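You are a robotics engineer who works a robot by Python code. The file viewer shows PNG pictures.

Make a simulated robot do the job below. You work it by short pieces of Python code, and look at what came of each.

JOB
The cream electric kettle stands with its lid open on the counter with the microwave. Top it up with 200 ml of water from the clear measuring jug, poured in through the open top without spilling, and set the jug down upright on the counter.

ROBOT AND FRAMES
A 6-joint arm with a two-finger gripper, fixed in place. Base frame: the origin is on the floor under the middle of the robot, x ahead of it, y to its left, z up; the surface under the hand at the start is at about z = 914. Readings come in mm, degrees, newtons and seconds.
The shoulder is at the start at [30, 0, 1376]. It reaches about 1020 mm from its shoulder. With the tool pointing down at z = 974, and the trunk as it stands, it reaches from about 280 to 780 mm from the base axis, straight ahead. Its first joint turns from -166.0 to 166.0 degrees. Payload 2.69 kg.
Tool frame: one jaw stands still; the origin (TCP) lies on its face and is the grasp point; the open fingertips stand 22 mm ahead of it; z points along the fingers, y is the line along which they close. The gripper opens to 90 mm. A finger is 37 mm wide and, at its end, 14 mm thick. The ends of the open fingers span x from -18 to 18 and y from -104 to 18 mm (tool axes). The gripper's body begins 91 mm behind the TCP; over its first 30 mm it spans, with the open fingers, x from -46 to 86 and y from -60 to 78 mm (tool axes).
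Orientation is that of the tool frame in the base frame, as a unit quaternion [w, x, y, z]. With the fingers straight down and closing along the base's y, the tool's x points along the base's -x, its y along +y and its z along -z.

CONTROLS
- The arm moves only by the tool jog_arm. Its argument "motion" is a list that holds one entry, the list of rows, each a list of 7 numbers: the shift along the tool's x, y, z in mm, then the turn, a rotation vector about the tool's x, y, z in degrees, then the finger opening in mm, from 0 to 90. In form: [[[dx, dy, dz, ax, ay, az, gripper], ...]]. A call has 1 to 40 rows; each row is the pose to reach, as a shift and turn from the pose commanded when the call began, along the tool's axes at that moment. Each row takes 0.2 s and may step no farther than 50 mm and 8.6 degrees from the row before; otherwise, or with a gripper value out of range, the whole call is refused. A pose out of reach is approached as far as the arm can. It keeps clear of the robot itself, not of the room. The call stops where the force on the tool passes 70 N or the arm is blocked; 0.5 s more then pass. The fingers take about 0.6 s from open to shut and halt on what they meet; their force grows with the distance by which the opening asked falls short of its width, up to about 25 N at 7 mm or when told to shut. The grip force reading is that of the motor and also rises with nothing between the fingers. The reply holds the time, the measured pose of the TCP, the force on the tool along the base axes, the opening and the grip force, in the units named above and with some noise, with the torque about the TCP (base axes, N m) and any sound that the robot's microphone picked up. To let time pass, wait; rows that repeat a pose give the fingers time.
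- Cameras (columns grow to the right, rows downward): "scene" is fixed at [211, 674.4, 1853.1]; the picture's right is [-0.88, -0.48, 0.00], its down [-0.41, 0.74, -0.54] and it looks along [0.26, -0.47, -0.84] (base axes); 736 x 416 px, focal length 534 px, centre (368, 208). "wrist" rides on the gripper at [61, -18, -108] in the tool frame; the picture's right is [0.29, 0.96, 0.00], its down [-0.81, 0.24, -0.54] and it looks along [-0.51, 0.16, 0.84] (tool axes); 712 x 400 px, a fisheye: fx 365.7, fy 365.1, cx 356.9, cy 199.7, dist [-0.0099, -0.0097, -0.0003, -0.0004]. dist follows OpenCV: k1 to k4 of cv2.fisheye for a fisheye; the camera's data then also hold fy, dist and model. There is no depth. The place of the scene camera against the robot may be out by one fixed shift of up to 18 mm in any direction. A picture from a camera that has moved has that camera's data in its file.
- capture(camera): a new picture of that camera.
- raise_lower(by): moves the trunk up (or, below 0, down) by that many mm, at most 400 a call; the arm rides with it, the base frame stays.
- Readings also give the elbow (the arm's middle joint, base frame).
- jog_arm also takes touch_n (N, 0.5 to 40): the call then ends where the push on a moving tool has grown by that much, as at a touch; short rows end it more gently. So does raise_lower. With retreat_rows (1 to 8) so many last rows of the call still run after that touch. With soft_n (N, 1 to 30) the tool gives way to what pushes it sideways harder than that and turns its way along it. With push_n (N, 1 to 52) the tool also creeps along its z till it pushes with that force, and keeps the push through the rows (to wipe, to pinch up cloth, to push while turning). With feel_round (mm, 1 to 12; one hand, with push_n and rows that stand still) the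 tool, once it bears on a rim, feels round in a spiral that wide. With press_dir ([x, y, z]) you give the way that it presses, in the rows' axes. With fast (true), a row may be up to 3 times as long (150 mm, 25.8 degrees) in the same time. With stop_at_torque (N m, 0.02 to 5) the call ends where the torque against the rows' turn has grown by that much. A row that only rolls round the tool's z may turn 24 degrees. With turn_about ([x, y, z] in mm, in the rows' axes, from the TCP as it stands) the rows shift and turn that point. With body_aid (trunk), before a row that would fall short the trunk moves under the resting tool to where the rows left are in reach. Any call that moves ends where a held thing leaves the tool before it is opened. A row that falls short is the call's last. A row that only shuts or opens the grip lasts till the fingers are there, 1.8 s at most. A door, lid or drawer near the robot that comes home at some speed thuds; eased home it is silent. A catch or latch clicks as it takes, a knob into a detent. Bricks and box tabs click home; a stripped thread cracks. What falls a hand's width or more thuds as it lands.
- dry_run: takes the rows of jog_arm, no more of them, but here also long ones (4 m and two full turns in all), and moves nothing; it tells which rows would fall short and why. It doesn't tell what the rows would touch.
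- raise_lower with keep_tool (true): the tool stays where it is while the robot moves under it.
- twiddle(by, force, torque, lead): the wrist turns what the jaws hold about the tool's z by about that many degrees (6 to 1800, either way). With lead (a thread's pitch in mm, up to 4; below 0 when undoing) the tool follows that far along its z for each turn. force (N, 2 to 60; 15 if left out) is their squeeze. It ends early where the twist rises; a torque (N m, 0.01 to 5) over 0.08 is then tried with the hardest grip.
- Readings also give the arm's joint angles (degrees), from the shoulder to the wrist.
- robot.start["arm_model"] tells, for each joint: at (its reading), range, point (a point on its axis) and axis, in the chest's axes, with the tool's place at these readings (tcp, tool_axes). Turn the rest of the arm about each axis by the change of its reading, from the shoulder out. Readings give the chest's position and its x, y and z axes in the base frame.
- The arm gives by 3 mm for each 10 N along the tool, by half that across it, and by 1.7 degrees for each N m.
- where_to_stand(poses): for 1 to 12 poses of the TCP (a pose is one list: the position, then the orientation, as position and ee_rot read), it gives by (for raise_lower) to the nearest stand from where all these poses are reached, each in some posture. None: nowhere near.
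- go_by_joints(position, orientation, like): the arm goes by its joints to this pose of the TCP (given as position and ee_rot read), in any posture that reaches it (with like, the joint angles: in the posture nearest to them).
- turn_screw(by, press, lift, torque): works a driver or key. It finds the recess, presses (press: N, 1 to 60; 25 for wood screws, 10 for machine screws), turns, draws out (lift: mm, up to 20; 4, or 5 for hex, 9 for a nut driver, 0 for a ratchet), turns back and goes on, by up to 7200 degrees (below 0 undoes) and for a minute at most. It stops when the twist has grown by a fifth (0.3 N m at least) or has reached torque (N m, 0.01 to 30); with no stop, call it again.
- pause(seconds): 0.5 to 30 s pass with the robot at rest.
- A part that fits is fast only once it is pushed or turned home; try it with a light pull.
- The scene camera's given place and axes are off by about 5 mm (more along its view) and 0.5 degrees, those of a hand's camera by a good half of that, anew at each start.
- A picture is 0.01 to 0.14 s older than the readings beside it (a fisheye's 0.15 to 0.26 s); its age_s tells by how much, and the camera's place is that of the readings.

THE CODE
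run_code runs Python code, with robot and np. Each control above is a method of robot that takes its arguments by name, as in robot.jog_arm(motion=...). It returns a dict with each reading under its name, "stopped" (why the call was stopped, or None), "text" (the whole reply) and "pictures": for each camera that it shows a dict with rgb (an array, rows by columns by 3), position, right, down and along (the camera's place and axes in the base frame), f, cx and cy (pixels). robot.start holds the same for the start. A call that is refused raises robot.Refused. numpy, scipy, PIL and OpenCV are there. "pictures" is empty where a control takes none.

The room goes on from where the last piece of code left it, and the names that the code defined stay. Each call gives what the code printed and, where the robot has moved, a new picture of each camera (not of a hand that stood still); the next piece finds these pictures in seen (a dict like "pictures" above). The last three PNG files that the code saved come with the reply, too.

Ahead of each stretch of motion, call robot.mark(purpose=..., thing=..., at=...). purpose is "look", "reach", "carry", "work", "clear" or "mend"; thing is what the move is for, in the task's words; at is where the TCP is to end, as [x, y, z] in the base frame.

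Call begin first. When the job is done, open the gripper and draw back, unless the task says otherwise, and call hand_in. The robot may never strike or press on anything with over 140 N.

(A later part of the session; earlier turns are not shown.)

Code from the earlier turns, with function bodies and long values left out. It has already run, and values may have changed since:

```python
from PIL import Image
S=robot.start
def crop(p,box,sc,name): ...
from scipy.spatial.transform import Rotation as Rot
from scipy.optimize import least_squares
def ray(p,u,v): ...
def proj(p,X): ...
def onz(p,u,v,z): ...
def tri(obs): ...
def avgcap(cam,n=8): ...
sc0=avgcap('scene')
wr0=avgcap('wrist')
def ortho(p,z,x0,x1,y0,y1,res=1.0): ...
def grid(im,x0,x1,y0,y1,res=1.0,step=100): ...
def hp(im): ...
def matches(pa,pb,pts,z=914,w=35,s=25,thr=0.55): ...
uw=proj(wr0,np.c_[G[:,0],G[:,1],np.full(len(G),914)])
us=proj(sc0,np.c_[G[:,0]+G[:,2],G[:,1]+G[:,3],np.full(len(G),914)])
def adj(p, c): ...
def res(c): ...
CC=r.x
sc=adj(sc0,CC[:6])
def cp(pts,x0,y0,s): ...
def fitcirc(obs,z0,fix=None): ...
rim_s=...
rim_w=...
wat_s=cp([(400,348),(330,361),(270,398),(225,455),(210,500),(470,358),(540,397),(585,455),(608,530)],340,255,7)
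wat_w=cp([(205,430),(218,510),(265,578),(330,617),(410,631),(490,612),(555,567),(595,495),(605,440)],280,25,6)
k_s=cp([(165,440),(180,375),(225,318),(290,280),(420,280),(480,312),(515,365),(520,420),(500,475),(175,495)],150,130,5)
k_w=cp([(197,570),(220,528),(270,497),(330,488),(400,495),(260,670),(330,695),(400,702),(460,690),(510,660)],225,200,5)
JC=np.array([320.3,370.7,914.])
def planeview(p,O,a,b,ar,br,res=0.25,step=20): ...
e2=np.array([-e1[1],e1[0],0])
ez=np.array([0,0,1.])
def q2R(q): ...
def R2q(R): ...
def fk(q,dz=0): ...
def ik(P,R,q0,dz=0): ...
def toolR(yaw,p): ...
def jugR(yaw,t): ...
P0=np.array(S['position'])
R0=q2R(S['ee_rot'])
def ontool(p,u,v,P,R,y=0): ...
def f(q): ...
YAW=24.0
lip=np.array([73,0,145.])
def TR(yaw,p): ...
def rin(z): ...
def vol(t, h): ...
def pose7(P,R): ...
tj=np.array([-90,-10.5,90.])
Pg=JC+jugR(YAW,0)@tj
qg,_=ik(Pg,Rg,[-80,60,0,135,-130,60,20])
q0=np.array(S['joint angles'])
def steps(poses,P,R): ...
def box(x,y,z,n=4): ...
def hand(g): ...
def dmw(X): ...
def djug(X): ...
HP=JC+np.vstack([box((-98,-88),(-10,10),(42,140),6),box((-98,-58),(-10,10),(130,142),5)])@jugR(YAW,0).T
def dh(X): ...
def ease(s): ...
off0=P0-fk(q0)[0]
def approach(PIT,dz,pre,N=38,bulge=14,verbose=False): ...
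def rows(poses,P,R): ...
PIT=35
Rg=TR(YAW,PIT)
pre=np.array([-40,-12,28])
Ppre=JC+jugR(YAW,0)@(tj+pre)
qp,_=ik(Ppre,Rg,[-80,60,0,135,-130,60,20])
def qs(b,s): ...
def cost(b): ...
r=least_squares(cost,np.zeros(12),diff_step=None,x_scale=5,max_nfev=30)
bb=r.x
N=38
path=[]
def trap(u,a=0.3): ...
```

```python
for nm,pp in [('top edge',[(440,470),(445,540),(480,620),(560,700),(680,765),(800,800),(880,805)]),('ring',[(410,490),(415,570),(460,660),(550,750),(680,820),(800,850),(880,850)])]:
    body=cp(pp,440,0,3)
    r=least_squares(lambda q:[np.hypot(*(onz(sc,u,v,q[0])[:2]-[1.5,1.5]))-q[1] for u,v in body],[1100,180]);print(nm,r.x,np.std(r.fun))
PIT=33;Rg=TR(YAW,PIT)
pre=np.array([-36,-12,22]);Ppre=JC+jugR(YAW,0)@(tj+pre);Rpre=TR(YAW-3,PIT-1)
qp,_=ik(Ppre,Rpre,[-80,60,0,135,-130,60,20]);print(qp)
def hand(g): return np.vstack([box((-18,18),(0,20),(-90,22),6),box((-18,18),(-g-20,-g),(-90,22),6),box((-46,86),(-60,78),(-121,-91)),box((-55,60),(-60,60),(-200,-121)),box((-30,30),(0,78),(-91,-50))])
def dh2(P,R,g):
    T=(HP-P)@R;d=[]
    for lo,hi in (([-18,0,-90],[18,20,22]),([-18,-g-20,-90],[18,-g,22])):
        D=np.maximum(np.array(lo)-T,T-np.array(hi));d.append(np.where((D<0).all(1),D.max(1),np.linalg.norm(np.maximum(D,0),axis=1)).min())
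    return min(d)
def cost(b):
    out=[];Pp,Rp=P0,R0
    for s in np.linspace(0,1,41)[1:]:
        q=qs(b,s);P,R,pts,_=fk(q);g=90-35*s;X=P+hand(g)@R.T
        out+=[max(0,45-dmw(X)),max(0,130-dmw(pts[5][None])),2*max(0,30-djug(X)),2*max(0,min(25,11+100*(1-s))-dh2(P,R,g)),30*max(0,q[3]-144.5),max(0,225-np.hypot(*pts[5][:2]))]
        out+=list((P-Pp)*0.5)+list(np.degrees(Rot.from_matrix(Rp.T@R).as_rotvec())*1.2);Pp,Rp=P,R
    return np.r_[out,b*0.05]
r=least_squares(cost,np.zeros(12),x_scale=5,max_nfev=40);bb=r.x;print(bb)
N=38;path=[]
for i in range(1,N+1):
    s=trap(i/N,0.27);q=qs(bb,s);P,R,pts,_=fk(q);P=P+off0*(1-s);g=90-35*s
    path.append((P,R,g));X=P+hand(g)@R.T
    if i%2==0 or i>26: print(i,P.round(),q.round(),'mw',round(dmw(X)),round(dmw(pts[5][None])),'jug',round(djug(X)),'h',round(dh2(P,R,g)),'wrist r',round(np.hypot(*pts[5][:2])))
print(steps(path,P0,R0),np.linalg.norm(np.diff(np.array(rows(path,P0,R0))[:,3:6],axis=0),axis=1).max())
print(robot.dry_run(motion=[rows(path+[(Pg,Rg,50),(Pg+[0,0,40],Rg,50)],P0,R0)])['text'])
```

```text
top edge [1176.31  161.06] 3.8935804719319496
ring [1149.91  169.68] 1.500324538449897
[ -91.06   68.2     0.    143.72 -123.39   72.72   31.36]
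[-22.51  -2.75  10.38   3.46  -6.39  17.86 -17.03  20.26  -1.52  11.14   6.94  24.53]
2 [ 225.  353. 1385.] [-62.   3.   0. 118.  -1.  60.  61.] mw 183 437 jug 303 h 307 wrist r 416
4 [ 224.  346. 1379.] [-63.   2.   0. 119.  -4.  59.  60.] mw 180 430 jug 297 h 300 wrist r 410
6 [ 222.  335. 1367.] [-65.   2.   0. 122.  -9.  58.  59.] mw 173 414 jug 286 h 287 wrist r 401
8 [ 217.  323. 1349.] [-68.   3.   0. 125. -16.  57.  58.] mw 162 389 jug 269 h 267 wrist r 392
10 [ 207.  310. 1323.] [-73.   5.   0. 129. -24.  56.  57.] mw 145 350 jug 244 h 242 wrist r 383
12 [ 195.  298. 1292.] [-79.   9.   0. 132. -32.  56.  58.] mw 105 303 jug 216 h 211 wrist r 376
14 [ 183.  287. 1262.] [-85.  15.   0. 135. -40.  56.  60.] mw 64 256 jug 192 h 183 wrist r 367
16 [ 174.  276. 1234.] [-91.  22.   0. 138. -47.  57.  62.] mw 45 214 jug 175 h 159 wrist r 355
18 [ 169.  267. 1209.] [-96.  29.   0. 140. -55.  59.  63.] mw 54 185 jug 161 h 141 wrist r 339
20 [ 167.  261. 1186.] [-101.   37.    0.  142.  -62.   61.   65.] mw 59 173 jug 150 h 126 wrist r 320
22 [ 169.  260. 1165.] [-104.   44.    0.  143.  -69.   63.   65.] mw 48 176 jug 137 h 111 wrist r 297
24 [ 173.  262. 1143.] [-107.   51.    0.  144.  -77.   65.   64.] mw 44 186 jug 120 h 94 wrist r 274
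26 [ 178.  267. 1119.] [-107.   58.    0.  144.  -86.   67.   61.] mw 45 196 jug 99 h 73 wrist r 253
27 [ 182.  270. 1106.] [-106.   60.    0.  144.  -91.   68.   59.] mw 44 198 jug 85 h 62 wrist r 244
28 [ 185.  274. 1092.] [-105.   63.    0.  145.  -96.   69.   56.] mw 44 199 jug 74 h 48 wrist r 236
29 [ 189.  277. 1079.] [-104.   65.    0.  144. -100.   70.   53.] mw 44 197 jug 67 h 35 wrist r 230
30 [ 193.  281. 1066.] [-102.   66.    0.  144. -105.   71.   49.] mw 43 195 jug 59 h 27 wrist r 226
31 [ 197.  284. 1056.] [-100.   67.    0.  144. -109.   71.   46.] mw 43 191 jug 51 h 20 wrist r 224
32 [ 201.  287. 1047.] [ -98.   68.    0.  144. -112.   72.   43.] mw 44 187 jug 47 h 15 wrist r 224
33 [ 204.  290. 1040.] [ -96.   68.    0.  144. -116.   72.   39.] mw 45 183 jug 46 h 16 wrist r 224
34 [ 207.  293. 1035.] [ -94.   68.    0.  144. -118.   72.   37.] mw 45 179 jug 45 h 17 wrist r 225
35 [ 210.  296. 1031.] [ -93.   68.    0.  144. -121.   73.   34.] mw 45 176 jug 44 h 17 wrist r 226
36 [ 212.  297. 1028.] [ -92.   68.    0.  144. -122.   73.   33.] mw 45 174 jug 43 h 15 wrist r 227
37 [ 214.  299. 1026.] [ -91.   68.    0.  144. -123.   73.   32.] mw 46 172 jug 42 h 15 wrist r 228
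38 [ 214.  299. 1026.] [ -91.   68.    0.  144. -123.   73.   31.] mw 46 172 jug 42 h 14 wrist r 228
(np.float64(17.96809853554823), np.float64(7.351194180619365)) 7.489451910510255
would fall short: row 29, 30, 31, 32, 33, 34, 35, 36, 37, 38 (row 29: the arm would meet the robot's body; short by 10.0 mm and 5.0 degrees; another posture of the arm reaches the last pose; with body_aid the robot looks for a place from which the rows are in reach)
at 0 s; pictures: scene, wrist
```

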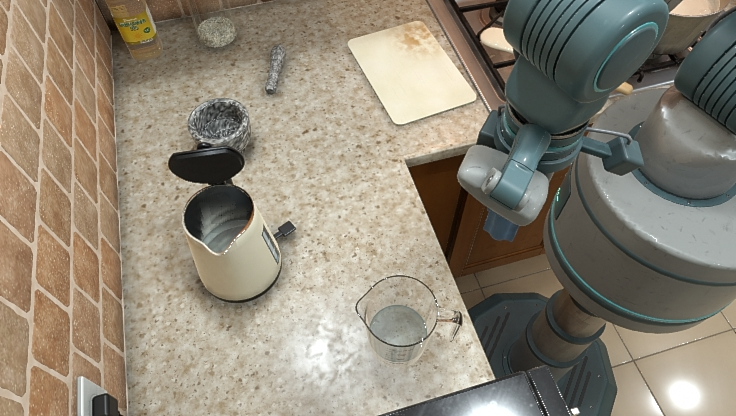

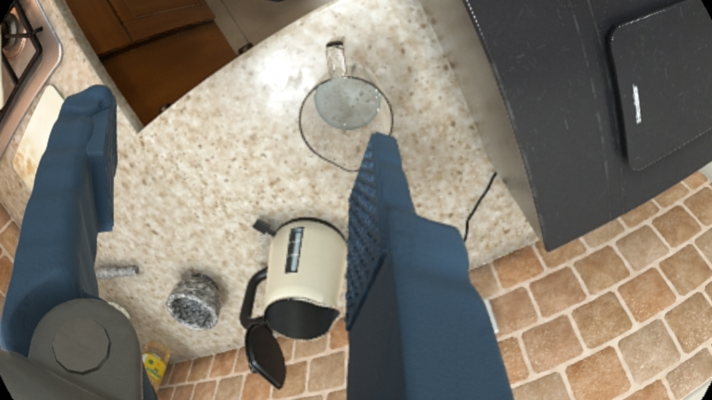

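```python
DZ=80;PIT=42;tj=np.array([-90,-10.5,92.]);Rg=TR(YAW,PIT);Pg=JC+jugR(YAW,0)@tj
pre=np.array([-24,-12,68]);Ppre=JC+jugR(YAW,0)@(tj+pre);Rpre=TR(YAW,52)
q0,_=ik(P0-off0,R0,S['joint angles'],DZ)
qp,_=ik(Ppre,Rpre,[-80,60,0,135,-130,60,20],DZ);print(q0,qp)
def cost(b):
    out=[];Pp,Rp=P0,R0
    for s in np.linspace(0,1,31)[1:]:
        q=qs(b,s);P,R,pts,_=fk(q,DZ);g=90-40*s;X=P+hand(g)@R.T
        out+=[max(0,55-dmw(X)),max(0,140-dmw(pts[5][None])),2*max(0,25-djug(X)),2*max(0,min(30,11+200*(1-s))-dh2(P,R,g)),30*max(0,q[3]-143),max(0,260-np.hypot(*pts[5][:2])),max(0,35-q[5])]
        out+=list((P-Pp)*0.5)+list(np.degrees(Rot.from_matrix(Rp.T@R).as_rotvec())*2);Pp,Rp=P,R
    return np.r_[out,b*0.2]
r=least_squares(cost,np.zeros(12),x_scale=5,max_nfev=40);bb=r.x;print(bb)
def mkpath(N):
    path=[]
    for i in range(1,N+1):
        s=trap(i/N,0.22);q=qs(bb,s);P,R,pts,_=fk(q,DZ);path.append((P+off0*(1-s),R,90-40*s))
    return path
N=36;path=mkpath(N)
for i,(P,R,g) in enumerate(path,1):
    q=qs(bb,trap(i/N,0.22));pts=fk(q,DZ)[2];X=P+hand(g)@R.T
    if i%2==0 or i>28: print(i,P.round(),q.round(),'mw',round(dmw(X)),round(dmw(pts[5][None])),'jug',round(djug(X)),'h',round(dh2(P,R,g)),'wrist r',round(np.hypot(*pts[5][:2])))
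print(steps(path,P0,R0),np.linalg.norm(np.diff(np.array(rows(path,P0,R0))[:,3:6],axis=0),axis=1).max())
for ph in (-15,-25):
    full=path[1::2]+[(Pg-8*e2,Rg,50),(Pg,Rg,50),(Pg+[0,0,40],Rg,50),(Pg+[40,20,140],TR(10,PIT),50)]
    for t in (0,20,40,55,65,70,74,77,80,83):
        L=np.array([656,384,1135])-20*jugR(ph,0)[:,0]
        if t<50: L=L+(50-t)/50*(np.array([0,0,20])-90*jugR(ph,0)[:,0])
        full.append((L+jugR(ph,t)@(tj-lip),TR(ph,PIT+t),50))
    print(len(full),robot.dry_run(motion=[rows([(p-[0,0,DZ],r,g) for p,r,g in full],P0,R0)])['text'])
```

```text
[-61.37   9.02   0.   123.8    0.06  47.33  61.34] [ -75.92   61.21    0.    143.8  -144.41   56.38   23.55]
[ -0.33  -5.8    0.64   3.59 -17.88  -7.74   7.49  -5.42  -0.21  -7.77  -5.07   3.11]
2 [ 224.  356. 1382.] [-62.   9.   0. 124.  -1.  47.  61.] mw 180 435 jug 301 h 304 wrist r 419
4 [ 224.  354. 1370.] [-63.  11.   0. 125.  -4.  46.  59.] mw 169 421 jug 288 h 292 wrist r 420
6 [ 225.  350. 1351.] [-65.  13.   0. 126.  -9.  44.  55.] mw 155 399 jug 269 h 272 wrist r 420
8 [ 230.  344. 1329.] [-66.  16.   0. 127. -16.  42.  51.] mw 145 371 jug 246 h 247 wrist r 418
10 [ 240.  337. 1307.] [-68.  18.   0. 129. -26.  39.  47.] mw 139 343 jug 222 h 223 wrist r 415
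12 [ 251.  330. 1288.] [-68.  21.   0. 130. -36.  37.  43.] mw 120 318 jug 201 h 204 wrist r 410
14 [ 263.  325. 1271.] [-69.  24.   0. 132. -46.  35.  40.] mw 104 295 jug 182 h 186 wrist r 403
16 [ 275.  320. 1255.] [-69.  26.   0. 133. -57.  34.  37.] mw 98 274 jug 165 h 169 wrist r 396
18 [ 284.  315. 1239.] [-69.  29.   0. 134. -69.  34.  35.] mw 96 253 jug 147 h 151 wrist r 387
20 [ 292.  311. 1222.] [-69.  32.   0. 136. -80.  34.  33.] mw 98 232 jug 129 h 135 wrist r 377
22 [ 296.  308. 1203.] [-69.  36.   0. 137. -91.  35.  31.] mw 101 211 jug 110 h 119 wrist r 366
24 [ 296.  305. 1183.] [ -69.   40.    0.  139. -103.   37.   29.] mw 103 190 jug 91 h 103 wrist r 352
26 [ 290.  305. 1160.] [ -70.   44.    0.  140. -114.   40.   28.] mw 78 170 jug 71 h 83 wrist r 336
28 [ 278.  305. 1134.] [ -71.   49.    0.  141. -125.   44.   26.] mw 55 154 jug 48 h 58 wrist r 316
29 [ 269.  306. 1121.] [ -72.   52.    0.  142. -129.   47.   26.] mw 47 149 jug 38 h 43 wrist r 305
30 [ 260.  306. 1109.] [ -73.   54.    0.  142. -134.   49.   25.] mw 48 146 jug 26 h 29 wrist r 294
31 [ 251.  306. 1098.] [ -74.   56.    0.  143. -137.   51.   25.] mw 54 146 jug 24 h 20 wrist r 285
32 [ 242.  305. 1090.] [ -74.   58.    0.  143. -140.   53.   24.] mw 58 147 jug 24 h 16 wrist r 277
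33 [ 235.  305. 1083.] [ -75.   59.    0.  143. -142.   54.   24.] mw 60 149 jug 24 h 15 wrist r 270
34 [ 230.  304. 1078.] [ -76.   60.    0.  144. -143.   55.   24.] mw 58 150 jug 27 h 14 wrist r 265
35 [ 226.  304. 1075.] [ -76.   61.    0.  144. -144.   56.   24.] mw 57 152 jug 29 h 13 wrist r 262
36 [ 225.  304. 1074.] [ -76.   61.    0.  144. -144.   56.   24.] mw 57 152 jug 30 h 13 wrist r 261
(np.float64(15.842244243024107), np.float64(7.333175921891496)) 7.333222199333442
32 every row is in reach
32 every row is in reach
at 0 s; pictures: scene, wrist
```

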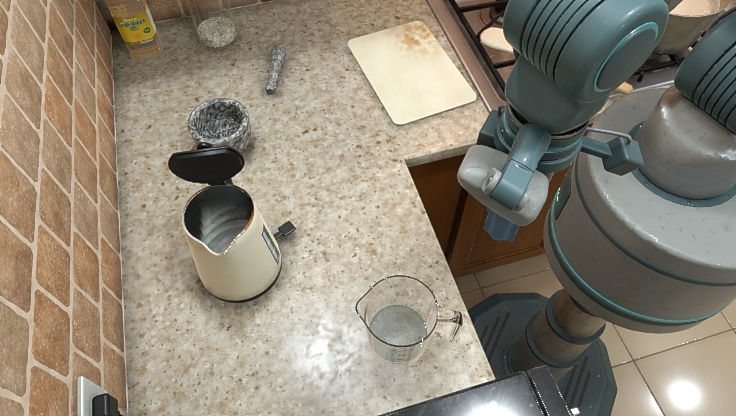

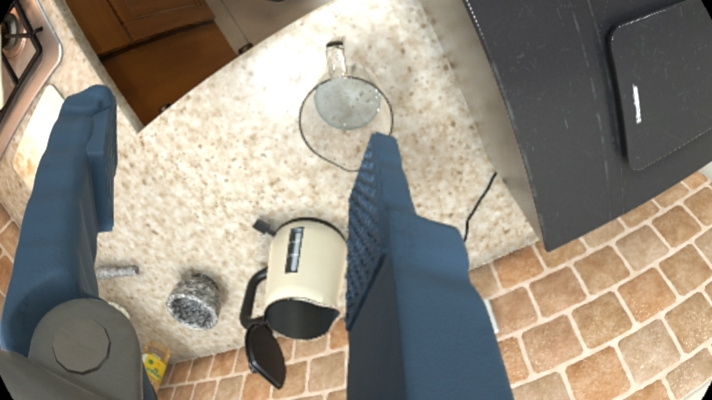

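```python
robot.mark(purpose="reach",thing="clear measuring jug",at=[float(x) for x in Pg])
r=robot.raise_lower(by=80,keep_tool=True);print(r['text'])
Pc=np.array(r['position']);Rc=q2R(r['ee_rot'])
path=mkpath(34)
rw=rows(path,Pc,Rc);d=robot.dry_run(motion=[rw])['text'];print(d)
if 'every row' in d:
    r=robot.jog_arm(motion=[rw]);print(r['text']);print(path[-1][0],np.degrees(Rot.from_matrix(q2R(r['ee_rot'])@Rpre.T).as_rotvec()))
```

```text
time_s: 1.9
position: [224.7, 355.5, 1386.0]
ee_rot: [-0.001, 0.0, 1.0, -0.001]
wrist_force: [-0.2, -0.7, 0.7]
wrist_torque: [-0.02, -0.03, 0.0]
opening: 90.3
grip_force: 0.0
joint angles: [-61.4, 8.7, 0.0, 123.8, 0.0, 47.5, 61.3]
elbow: [76.7, 88.5, 1848.4]
trunk travel left (down, up): [-525.0, 15.0]
chest position: [1.8, 2.6, 1453.4]
chest axes: [[1.0, 0.0, -0.0012], [0.0, 1.0, -0.0015], [0.0012, 0.0015, 1.0]]
every row is in reach
time_s: 9.6
position: [223.7, 304.5, 1074.7]
ee_rot: [-0.068, 0.925, 0.196, 0.318]
wrist_force: [0.4, 0.1, -0.3]
wrist_torque: [0.01, -0.02, 0.02]
opening: 50.6
grip_force: 0.0
joint angles: [-76.2, 60.5, 0.0, 144.7, -144.4, 56.6, 24.0]
elbow: [119.2, 363.5, 1622.5]
joints allow a turn about the tool's z of: [140.0, -190.0]
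trunk travel left (down, up): [-525.0, 15.0]
chest position: [1.1, 3.3, 1453.8]
chest axes: [[1.0, 0.0, -0.001], [0.0, 1.0, -0.0024], [0.001, 0.0024, 1.0]]
[ 225.31  303.78 1074.  ] [ 0.04  0.06 -0.05]
at 10 s; pictures: scene, wrist
```

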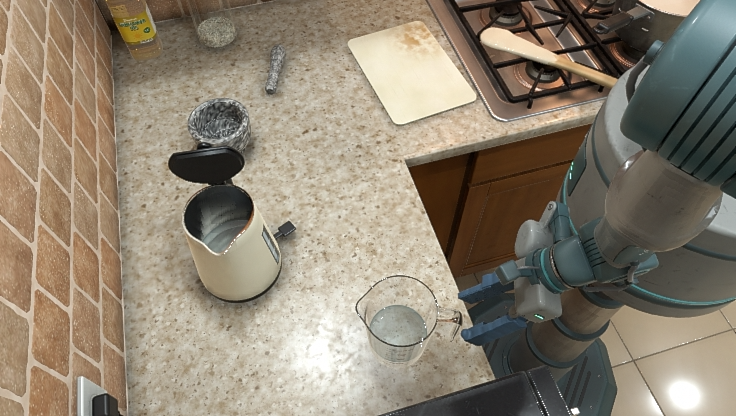

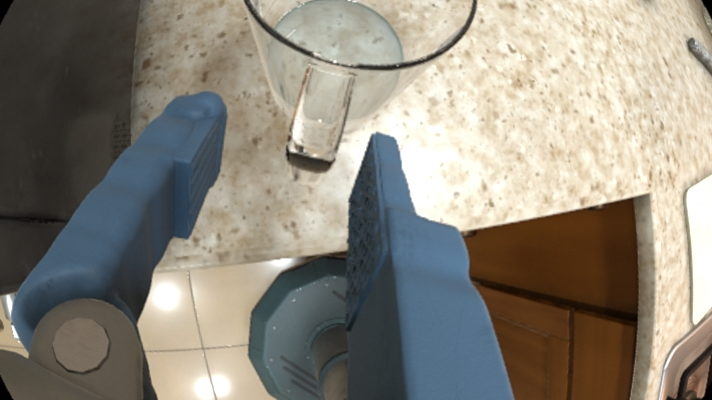

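```python
P1=np.array(r['position']);R1=q2R(r['ee_rot'])
Pcmd,Rcmd=path[-1][0].copy(),path[-1][1].copy()
wr1r=avgcap('wrist');sc1r=avgcap('scene');wr1=adj(wr1r,CC[6:12]);sc1=adj(sc1r,CC[:6])
crop(wr1,(220,0,500,200),5,'a.png')
yaw=np.radians(YAW); e1=np.array([np.cos(yaw),np.sin(yaw),0]); e2=np.array([-e1[1],e1[0],0])
Image.fromarray(np.vstack([planeview(p,JC+ez*138,e1,e2,(-130,0),(-30,30),0.15,10) for p in (sc1,wr1)])).save('b.png')
M1=matches(sc1,wr1,[(x,y) for x in range(250,600,40) for y in range(0,550,40)],w=25,s=15,thr=0.85);print(M1)
crop(sc1,(340,250,560,380),6,'c.png')
```

```text
[[290.   160.     2.99   5.98   0.87]
 [330.   120.     2.96   5.95   0.98]
 [330.   160.     2.74   5.81   0.99]
 [330.   200.     2.03   5.64   0.99]
 [370.    80.     2.02   7.03   1.  ]
 [370.   120.     1.94   6.92   1.  ]
 [370.   160.     1.84   6.1    0.99]
 [370.   200.     1.62   5.72   0.98]
 [410.     0.    14.22 -11.15   0.91]
 [410.    40.     2.16   7.15   0.99]
 [410.    80.     2.08   7.19   0.98]
 [410.   120.     1.36   6.81   0.99]
 [410.   160.     1.13   6.07   0.99]
 [410.   200.     1.22   5.73   0.98]
 [450.    40.     1.14   8.09   0.99]
 [450.    80.     0.82   7.29   0.99]
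 [450.   120.     0.67   6.81   0.99]
 [450.   160.     0.81   6.32   0.99]
 [450.   200.     0.8    5.89   0.99]
 [450.   240.     0.93   5.53   0.98]
 [490.     0.     0.78   8.14   0.95]
 [490.    40.     0.19   8.23   0.98]
 [490.    80.     0.08   7.36   0.99]
 [490.   120.     0.21   6.81   0.99]
 [490.   160.     0.27   6.43   0.98]
 [490.   200.     0.48   6.02   0.98]
 [490.   240.     0.73   5.6    0.97]
 [530.     0.    -0.7    8.7    0.98]
 [530.    40.    -0.59   8.13   0.98]
 [530.    80.    -0.43   7.65   0.97]
 [530.   120.    -0.27   7.02   0.99]
 [530.   160.    -0.1    6.62   0.98]
 [530.   200.     0.03   6.12   0.98]
 [570.     0.    -1.33   8.78   0.97]
 [570.    40.    -1.21   8.31   0.98]
 [570.    80.    -0.93   7.72   0.99]
 [570.   120.    -0.78   7.05   0.98]
 [570.   160.    -0.61   6.61   0.98]
 [570.   200.    -0.54   6.31   0.98]]
at 10 s; pictures: a.png, b.png, c.png
```

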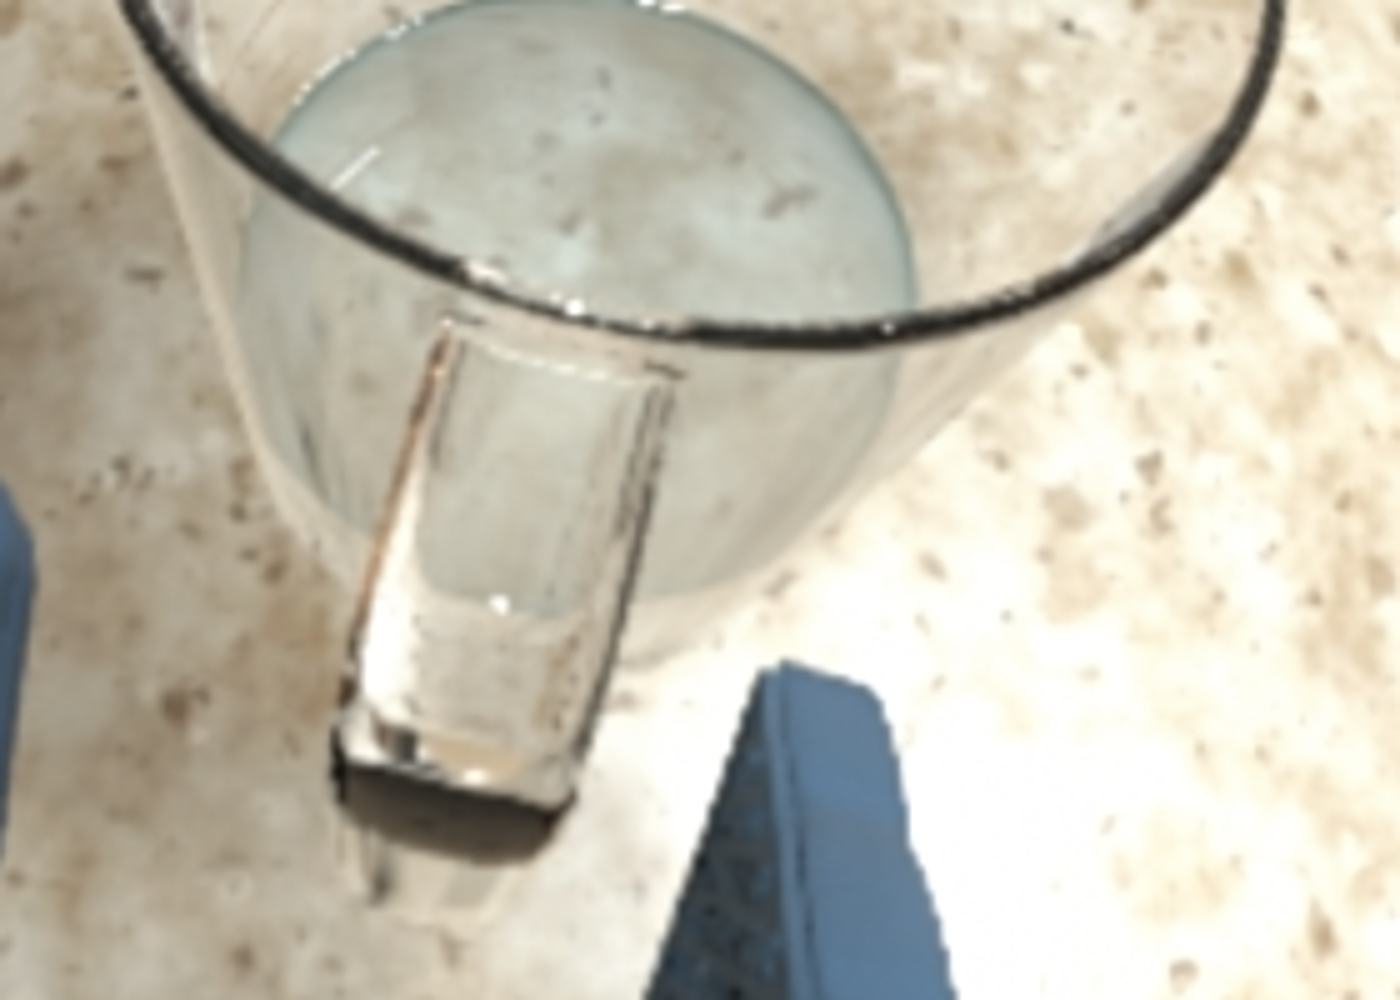

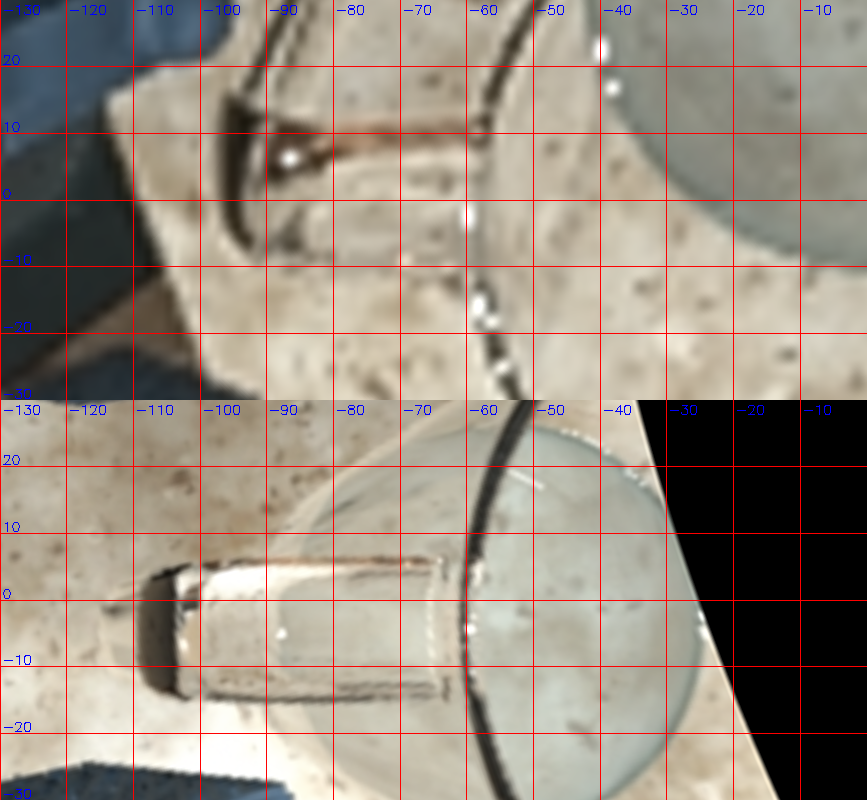

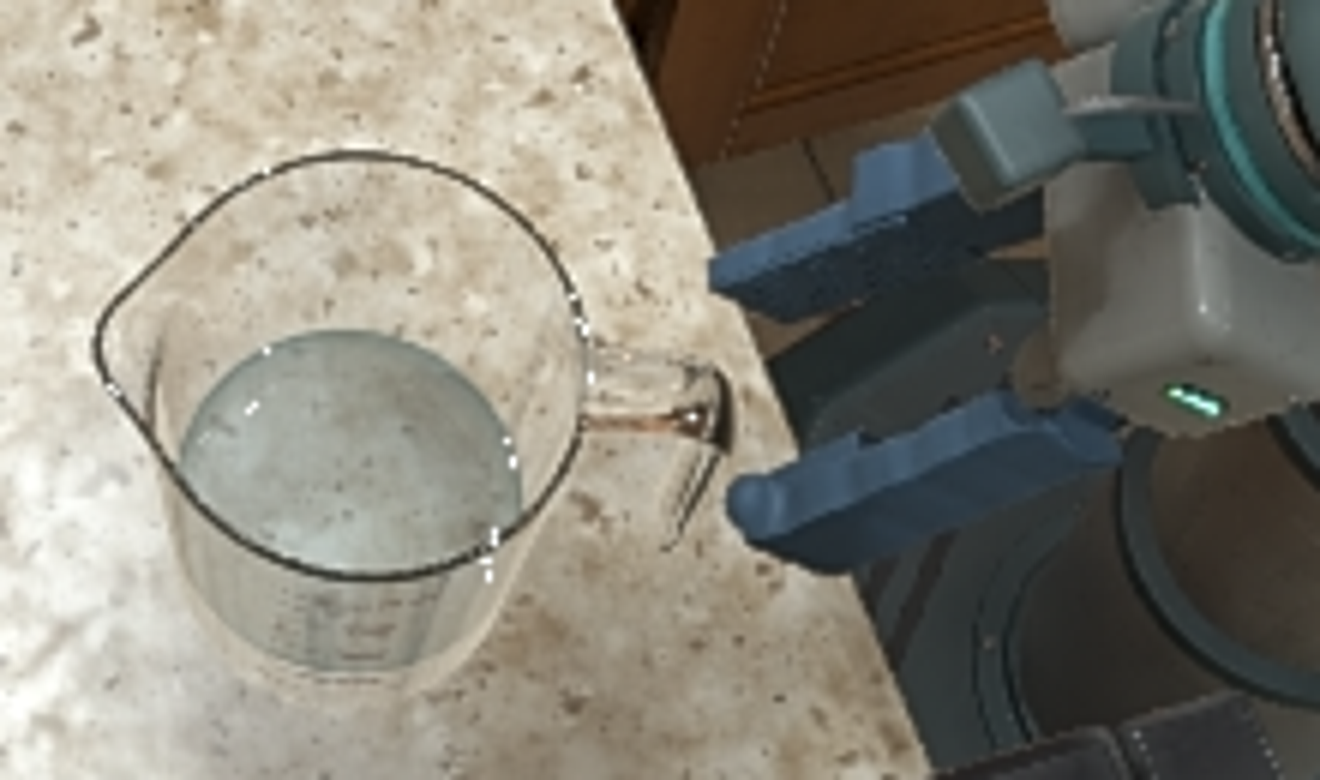

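```python
M1=matches(sc1,wr1,[(x,y) for x in range(200,640,30) for y in range(0,560,30)],w=18,s=14,thr=0.9)
G1=M1[(M1[:,0]+M1[:,1]>540)&(np.abs(M1[:,2]-1.5)<4)&(np.abs(M1[:,3]-6)<4.5)&(np.hypot(M1[:,0]-330,M1[:,1]-350)>110)]
uw1=proj(wr1,np.c_[G1[:,:2],np.full(len(G1),914)]); us1=proj(sc1,np.c_[G1[:,:2]+G1[:,2:4],np.full(len(G1),914)]);print(len(G1),G1[G1[:,1]>300])
rim_w1=cp([(135,10),(175,75),(240,145),(330,210),(430,262),(700,332),(800,336),(940,320),(1060,280),(1160,215),(1230,135),(1270,50)],220,0,5)
wat_w1=cp([(272,140),(325,80),(400,30),(720,18),(800,70),(870,150),(910,240),(917,300),(240,260)],220,0,5)
def cres(p,pts,c,z,r): 
    return np.array([(np.hypot(*(onz(p,u,v,z)[:2]-c))-r)*p['f']/np.linalg.norm(onz(p,u,v,z)-p['position']) for u,v in pts])
def res(c):
    a=adj(sc0,c[:6]);b=adj(wr0,c[6:12]+c[13:19]);b1=adj(wr1r,c[6:12]);z=914+c[12];j=c[19:]
    X=np.array([onz(b,u,v,z) for u,v in uw]);X1=np.array([onz(b1,u,v,z) for u,v in uw1])
    cr=np.concatenate([cres(a,rim_s,j[:2],j[2],j[3]),cres(b,rim_w,j[:2],j[2],j[3]),cres(b1,rim_w1,j[:2],j[2],j[3]),cres(a,wat_s,j[:2],j[4],j[5]),cres(b,wat_w,j[:2],j[4],j[5]),cres(b1,wat_w1,j[:2],j[4],j[5])])
    return np.r_[(proj(a,X)-us).ravel()/0.15,(proj(a,X1)-us1).ravel()/0.15,cr/0.3,c[:3]/10,c[3:6]/0.4,c[6:9]/2.5,c[9:12]/0.25,c[12]/1,c[13:16]/0.7,c[16:19]/0.08]
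r_=least_squares(res,np.r_[CC,np.zeros(6),320,370,1059,59,958,50],loss='soft_l1');C2=r_.x;print(C2,np.std(r_.fun[:-19]))
sc=adj(sc0,C2[:6]);wr=adj(wr0,C2[6:12]+C2[13:19]);wr1=adj(wr1r,C2[6:12]);sc1=adj(sc1r,C2[:6])
JC=np.array([C2[19],C2[20],914+C2[12]])
print('kettle rim',fitcirc([(sc,k_s),(wr,k_w)],1105))
print('kettle spout',tri([(sc,150+340/5-.5,130+625/5-.5),(wr,225+577/5-.5,200+565/5-.5)]))
print('jug spout',tri([(sc,340+113/7-.5,255+365/7-.5),(wr,280+440/6-.5,25+878/6-.5)]))
X,e=tri([(sc1,*cp([(712,287)],340,250,6)[0]),(wr1,*cp([(762,675)],220,0,5)[0])]);print('pad tip in tool',R1.T@(X-P1),e)
for a,b in [((585,428),(445,320)),((716,372),(570,805)),((668,548),(378,900))]:
    X,e=tri([(sc1,*cp([a],340,250,6)[0]),(wr1,*cp([b],220,0,5)[0])]);print(jugR(YAW,0).T@(X-JC),e)
Image.fromarray(np.vstack([planeview(p,JC+ez*128,e1,e2,(-130,0),(-25,25),0.15,10) for p in (sc1,wr1,wr)])).save('b.png')
Image.fromarray(planeview(sc1,JC+e2*10,e1,ez,(-130,-20),(0,170),0.2)).save('a.png')
```

```text
58 [[200.   360.     2.51   4.8    0.91]]
[   1.22   -0.38    1.3     0.31    0.23    0.72   -1.09   -3.25    1.44   -0.16   -0.16    0.52    0.31   -0.04   -0.03   -0.2    -0.05    0.07   -0.01
  319.01  368.29 1058.56   58.71  958.73   49.7 ] 0.6183059373587513
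kettle rim (array([ 652.89,  377.01, 1108.57,   58.08]), np.float64(1.0536484239078452))
kettle spout (array([ 606.  ,  440.3 , 1110.95]), [array([-0.2, -1.2]), array([ 0.9, -0.7])])
jug spout (array([ 383.94,  396.88, 1057.2 ]), [array([-0.1, -0.2]), array([ 0.2, -0.2])])
pad tip in tool [16.76  1.45 17.16] [array([0.1, 0.1]), array([ 0.8, -0.3])]
[-58.17  10.34 134.2 ] [array([-0.2, -0.4]), array([-1.3,  0.7])]
[-94.92 -11.94 122.32] [array([0.1, 0. ]), array([ 0.3, -0.1])]
[-94.56   4.6   26.67] [array([0.4, 0.3]), array([ 0.9, -0.7])]
at 10 s; pictures: b.png, a.png
```

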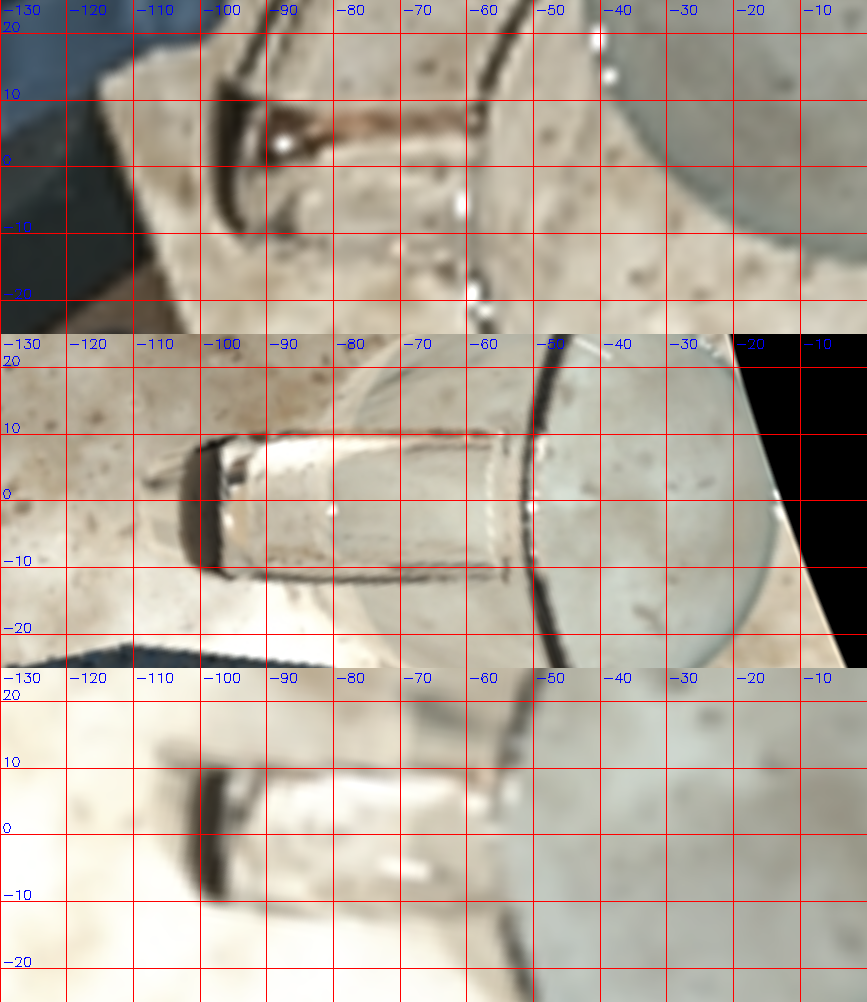

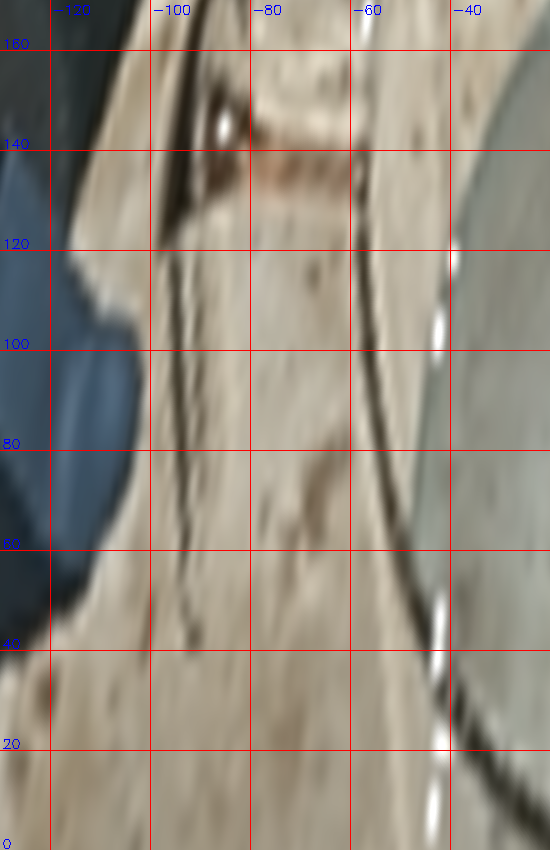

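```python
Image.fromarray(planeview(wr1,P1-50*R1[:,1],R1[:,2],R1[:,0],(-70,50),(-40,40),0.15,10)).save('a.png')
crop(wr1,(140,80,260,250),6,'b.png')
for a,b in [((742,497),(200,97)),((858,433),(190,163))]:
    X,e=tri([(sc1,*cp([a],340,250,6)[0]),(wr1,*b)]);print(R1.T@(X-P1),e)
```

```text
[ 19.94 -58.91   5.35] [array([ 0.1, -0. ]), array([ 0.2, -0.1])]
[ 13.89 -48.48 -27.01] [array([-0.3, -0.2]), array([-1.1,  1.6])]
at 10 s; pictures: a.png, b.png
```

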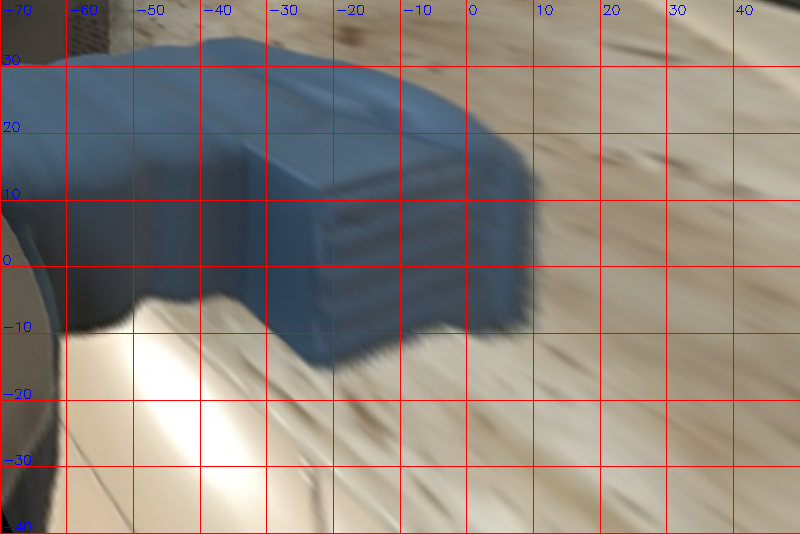

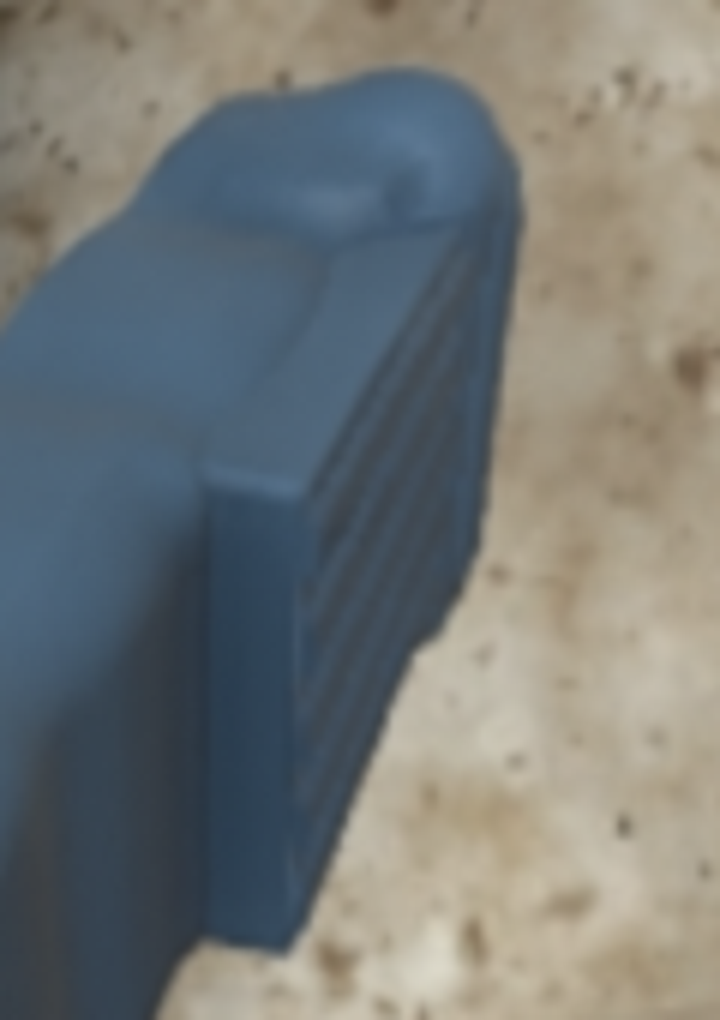

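```python
YAW=24.3;PIT=42;tj=np.array([-89.5,-11.3,92.]);Rg=TR(YAW,PIT);Pg=JC+jugR(24,0)@tj
a=jugR(24,0).T@(P1-JC);print(a)
N=10;path=[]
for i in range(1,N+1):
    u=i/N;s=ease(u/0.9);sl=0.4*s+0.6*ease((u-0.55)/0.45)
    x=a+(tj-a)*[s,sl,s];g=50-18*ease(u)
    path.append((JC+jugR(24,0)@x,TR(24+0.3*s,52-10*s),g))
    print(x.round(1),round(djug(path[-1][0]+hand(g)@path[-1][1].T),1),round(x[1]+g,1))
rw=rows(path,P1,R1);d=robot.dry_run(motion=[rw])['text'];print(d)
if 'every row' in d:
    robot.mark(purpose="reach",thing="clear measuring jug",at=[float(x) for x in Pg])
    r=robot.jog_arm(motion=[rw]);print(r['text']);print(jugR(24,0).T@(np.array(r['position'])-JC))
    w=adj(avgcap('wrist',4),C2[6:12]);crop(w,(180,0,520,300),4,'a.png')
    crop(avgcap('scene',4),(340,250,560,380),6,'c.png')
```

```text
[-113.01  -19.51  160.39]
[-112.2  -19.4  158. ] 27.0 30.1
[-110.   -19.1  151.8] 24.0 29.0
[-106.9  -18.7  142.7] 21.4 27.5
[-103.2  -18.1  131.9] 18.3 25.5
[-99.3 -17.6 120.5] 15.0 23.4
[-95.6 -16.9 109.7] 11.9 21.4
[-92.5 -15.4 100.6] 9.1 20.5
[-90.3 -13.5  94.3] 7.0 20.4
[-89.5 -11.9  92. ] 6.0 20.6
[-89.5 -11.3  92. ] 5.9 20.7
every row is in reach
time_s: 12.1
position: [241.7, 320.1, 1007.6]
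ee_rot: [-0.086, 0.893, 0.194, 0.397]
wrist_force: [-0.8, -0.7, 0.1]
wrist_torque: [-0.02, 0.02, -0.01]
opening: 30.6
grip_force: 0.1
joint angles: [-78.4, 76.3, 0.0, 133.8, -140.1, 69.1, 25.8]
elbow: [108.1, 392.0, 1511.0]
joints allow a turn about the tool's z of: [140.0, -190.0]
trunk travel left (down, up): [-525.0, 15.0]
chest position: [1.1, 3.6, 1453.8]
chest axes: [[1.0, 0.0, -0.0011], [0.0, 1.0, -0.0025], [0.0011, 0.0025, 1.0]]
[-90.23 -12.58  93.29]
at 12 s; pictures: scene, wrist, a.png, c.png
```

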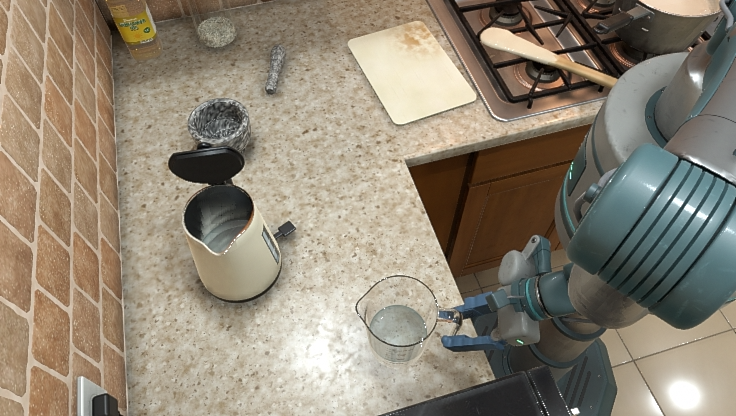

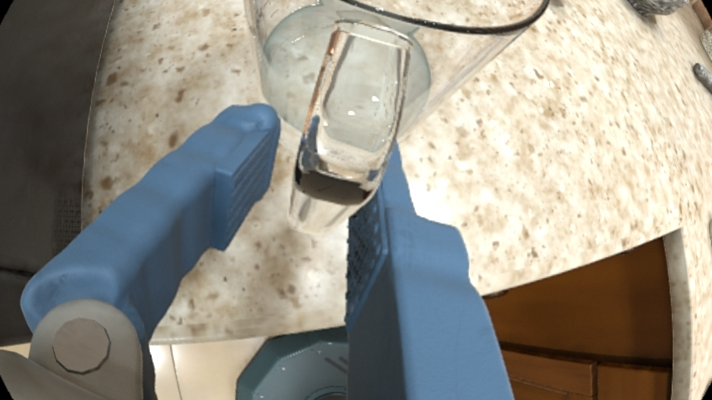

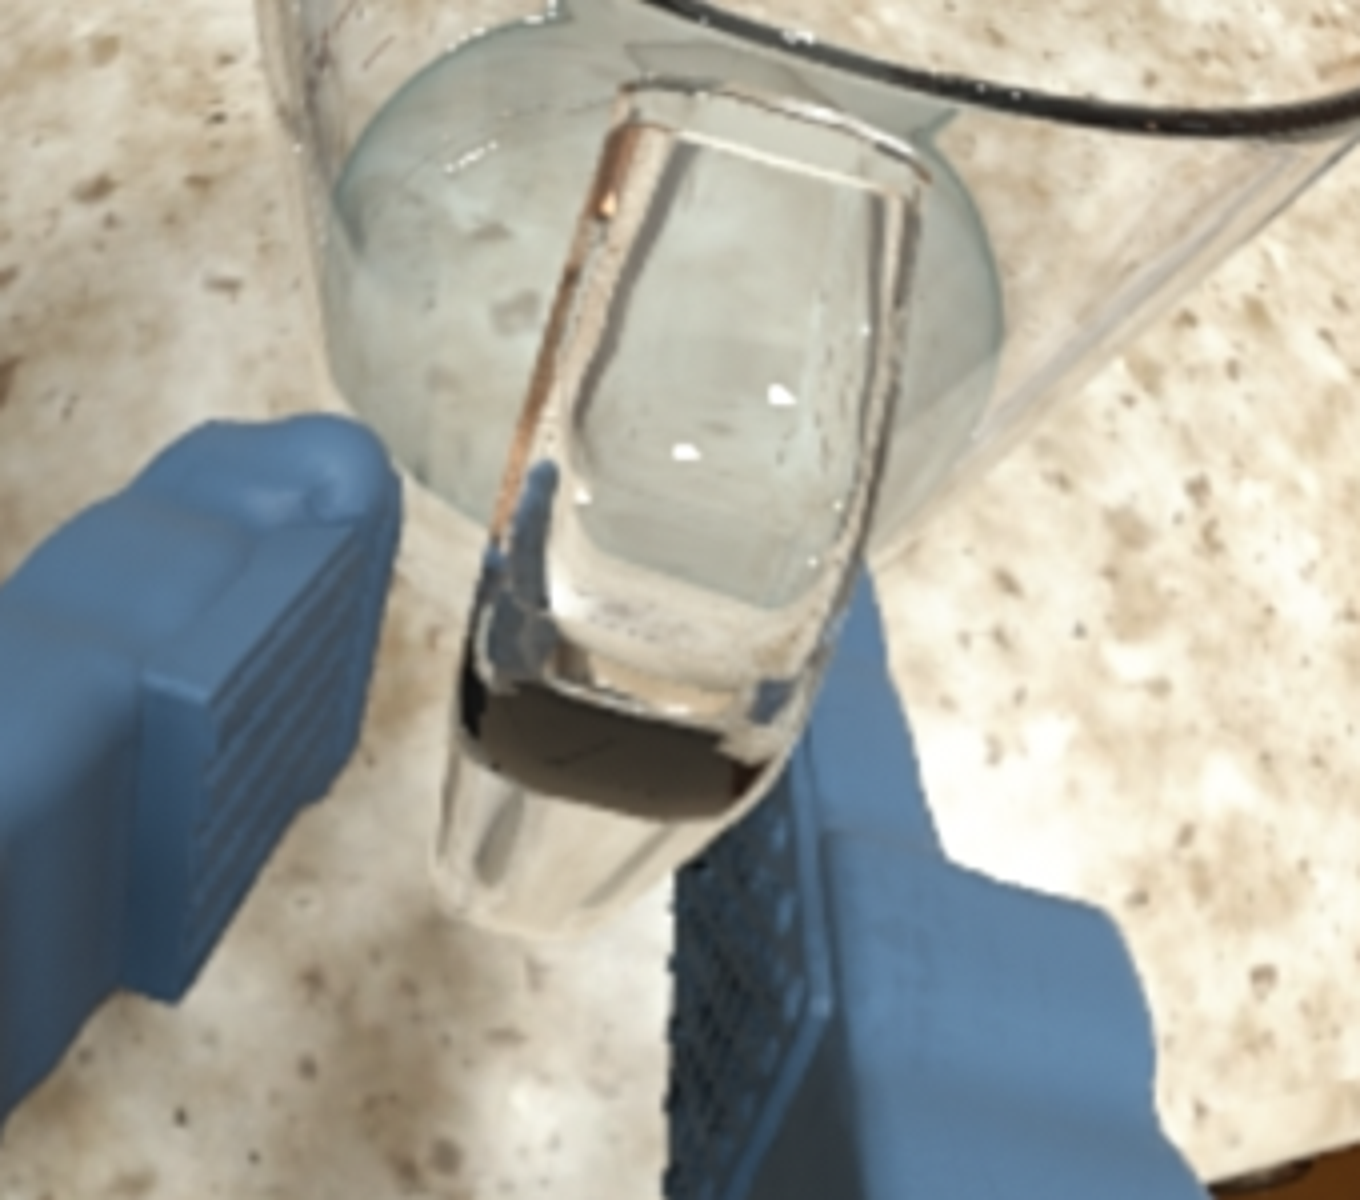

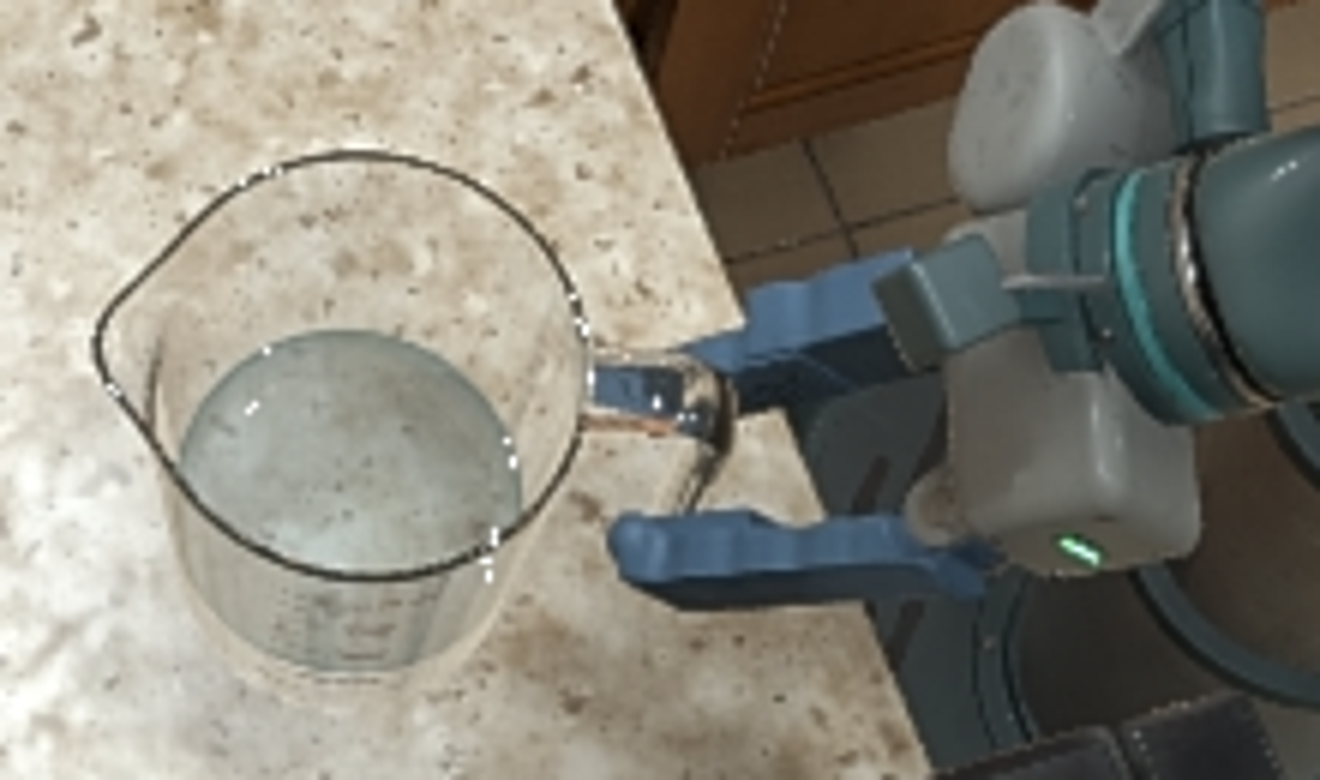

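```python
w_open=w
tare=[robot.pause(seconds=1.0) for _ in range(2)]
print(tare[0]['text']);print([(t['wrist_force'],t['wrist_torque']) for t in tare])
r=robot.jog_arm(motion=[[[0,-0.6,0.5,0,0,0,25],[0,-1.2,1,0,0,0,20],[0,-1.2,1,0,0,0,12],[0,-1.2,1,0,0,0,0]]]);print(r['text'])
Pgr=np.array(r['position']);Rgr=q2R(r['ee_rot'])
w_g=adj(avgcap('wrist',4),C2[6:12]);crop(w_g,(180,0,520,300),4,'a.png')
s_g=adj(avgcap('scene',4),C2[:6]);crop(s_g,(340,250,560,380),6,'c.png')
```

```text
time_s: 13.1
position: [241.7, 320.0, 1007.6]
ee_rot: [-0.086, 0.893, 0.194, 0.397]
wrist_force: [0.0, 0.2, 1.0]
mean force: [0.23, -0.1, -0.17]
wrist_torque: [-0.03, -0.01, 0.0]
opening: 30.6
grip_force: 0.1
joint angles: [-78.3, 76.3, 0.0, 133.9, -140.1, 69.1, 25.8]
elbow: [108.1, 392.0, 1511.0]
trunk travel left (down, up): [-525.0, 15.0]
chest position: [1.1, 3.6, 1453.8]
chest axes: [[1.0, 0.0, -0.001], [0.0, 1.0, -0.0025], [0.001, 0.0025, 1.0]]
[([0.0, 0.2, 1.0], [-0.03, -0.01, 0.0]), ([-0.1, 0.0, -0.6], [-0.01, -0.02, -0.04])]
time_s: 15.7
position: [243.0, 321.0, 1008.4]
ee_rot: [-0.087, 0.892, 0.193, 0.4]
wrist_force: [0.1, -1.6, 1.2]
mean force: [-0.69, -1.98, -0.07]
wrist_torque: [0.03, -0.02, -0.03]
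opening: 21.2
grip_force: 23.8
joint angles: [-78.6, 76.5, 0.0, 133.6, -139.7, 69.2, 25.9]
elbow: [108.6, 392.3, 1509.9]
joints allow a turn about the tool's z of: [140.0, -190.0]
trunk travel left (down, up): [-525.0, 15.0]
chest position: [0.9, 3.2, 1453.8]
chest axes: [[1.0, 0.0, -0.0009], [0.0, 1.0, -0.0023], [0.0009, 0.0023, 1.0]]
at 16 s; pictures: scene, wrist, a.png, c.png
```

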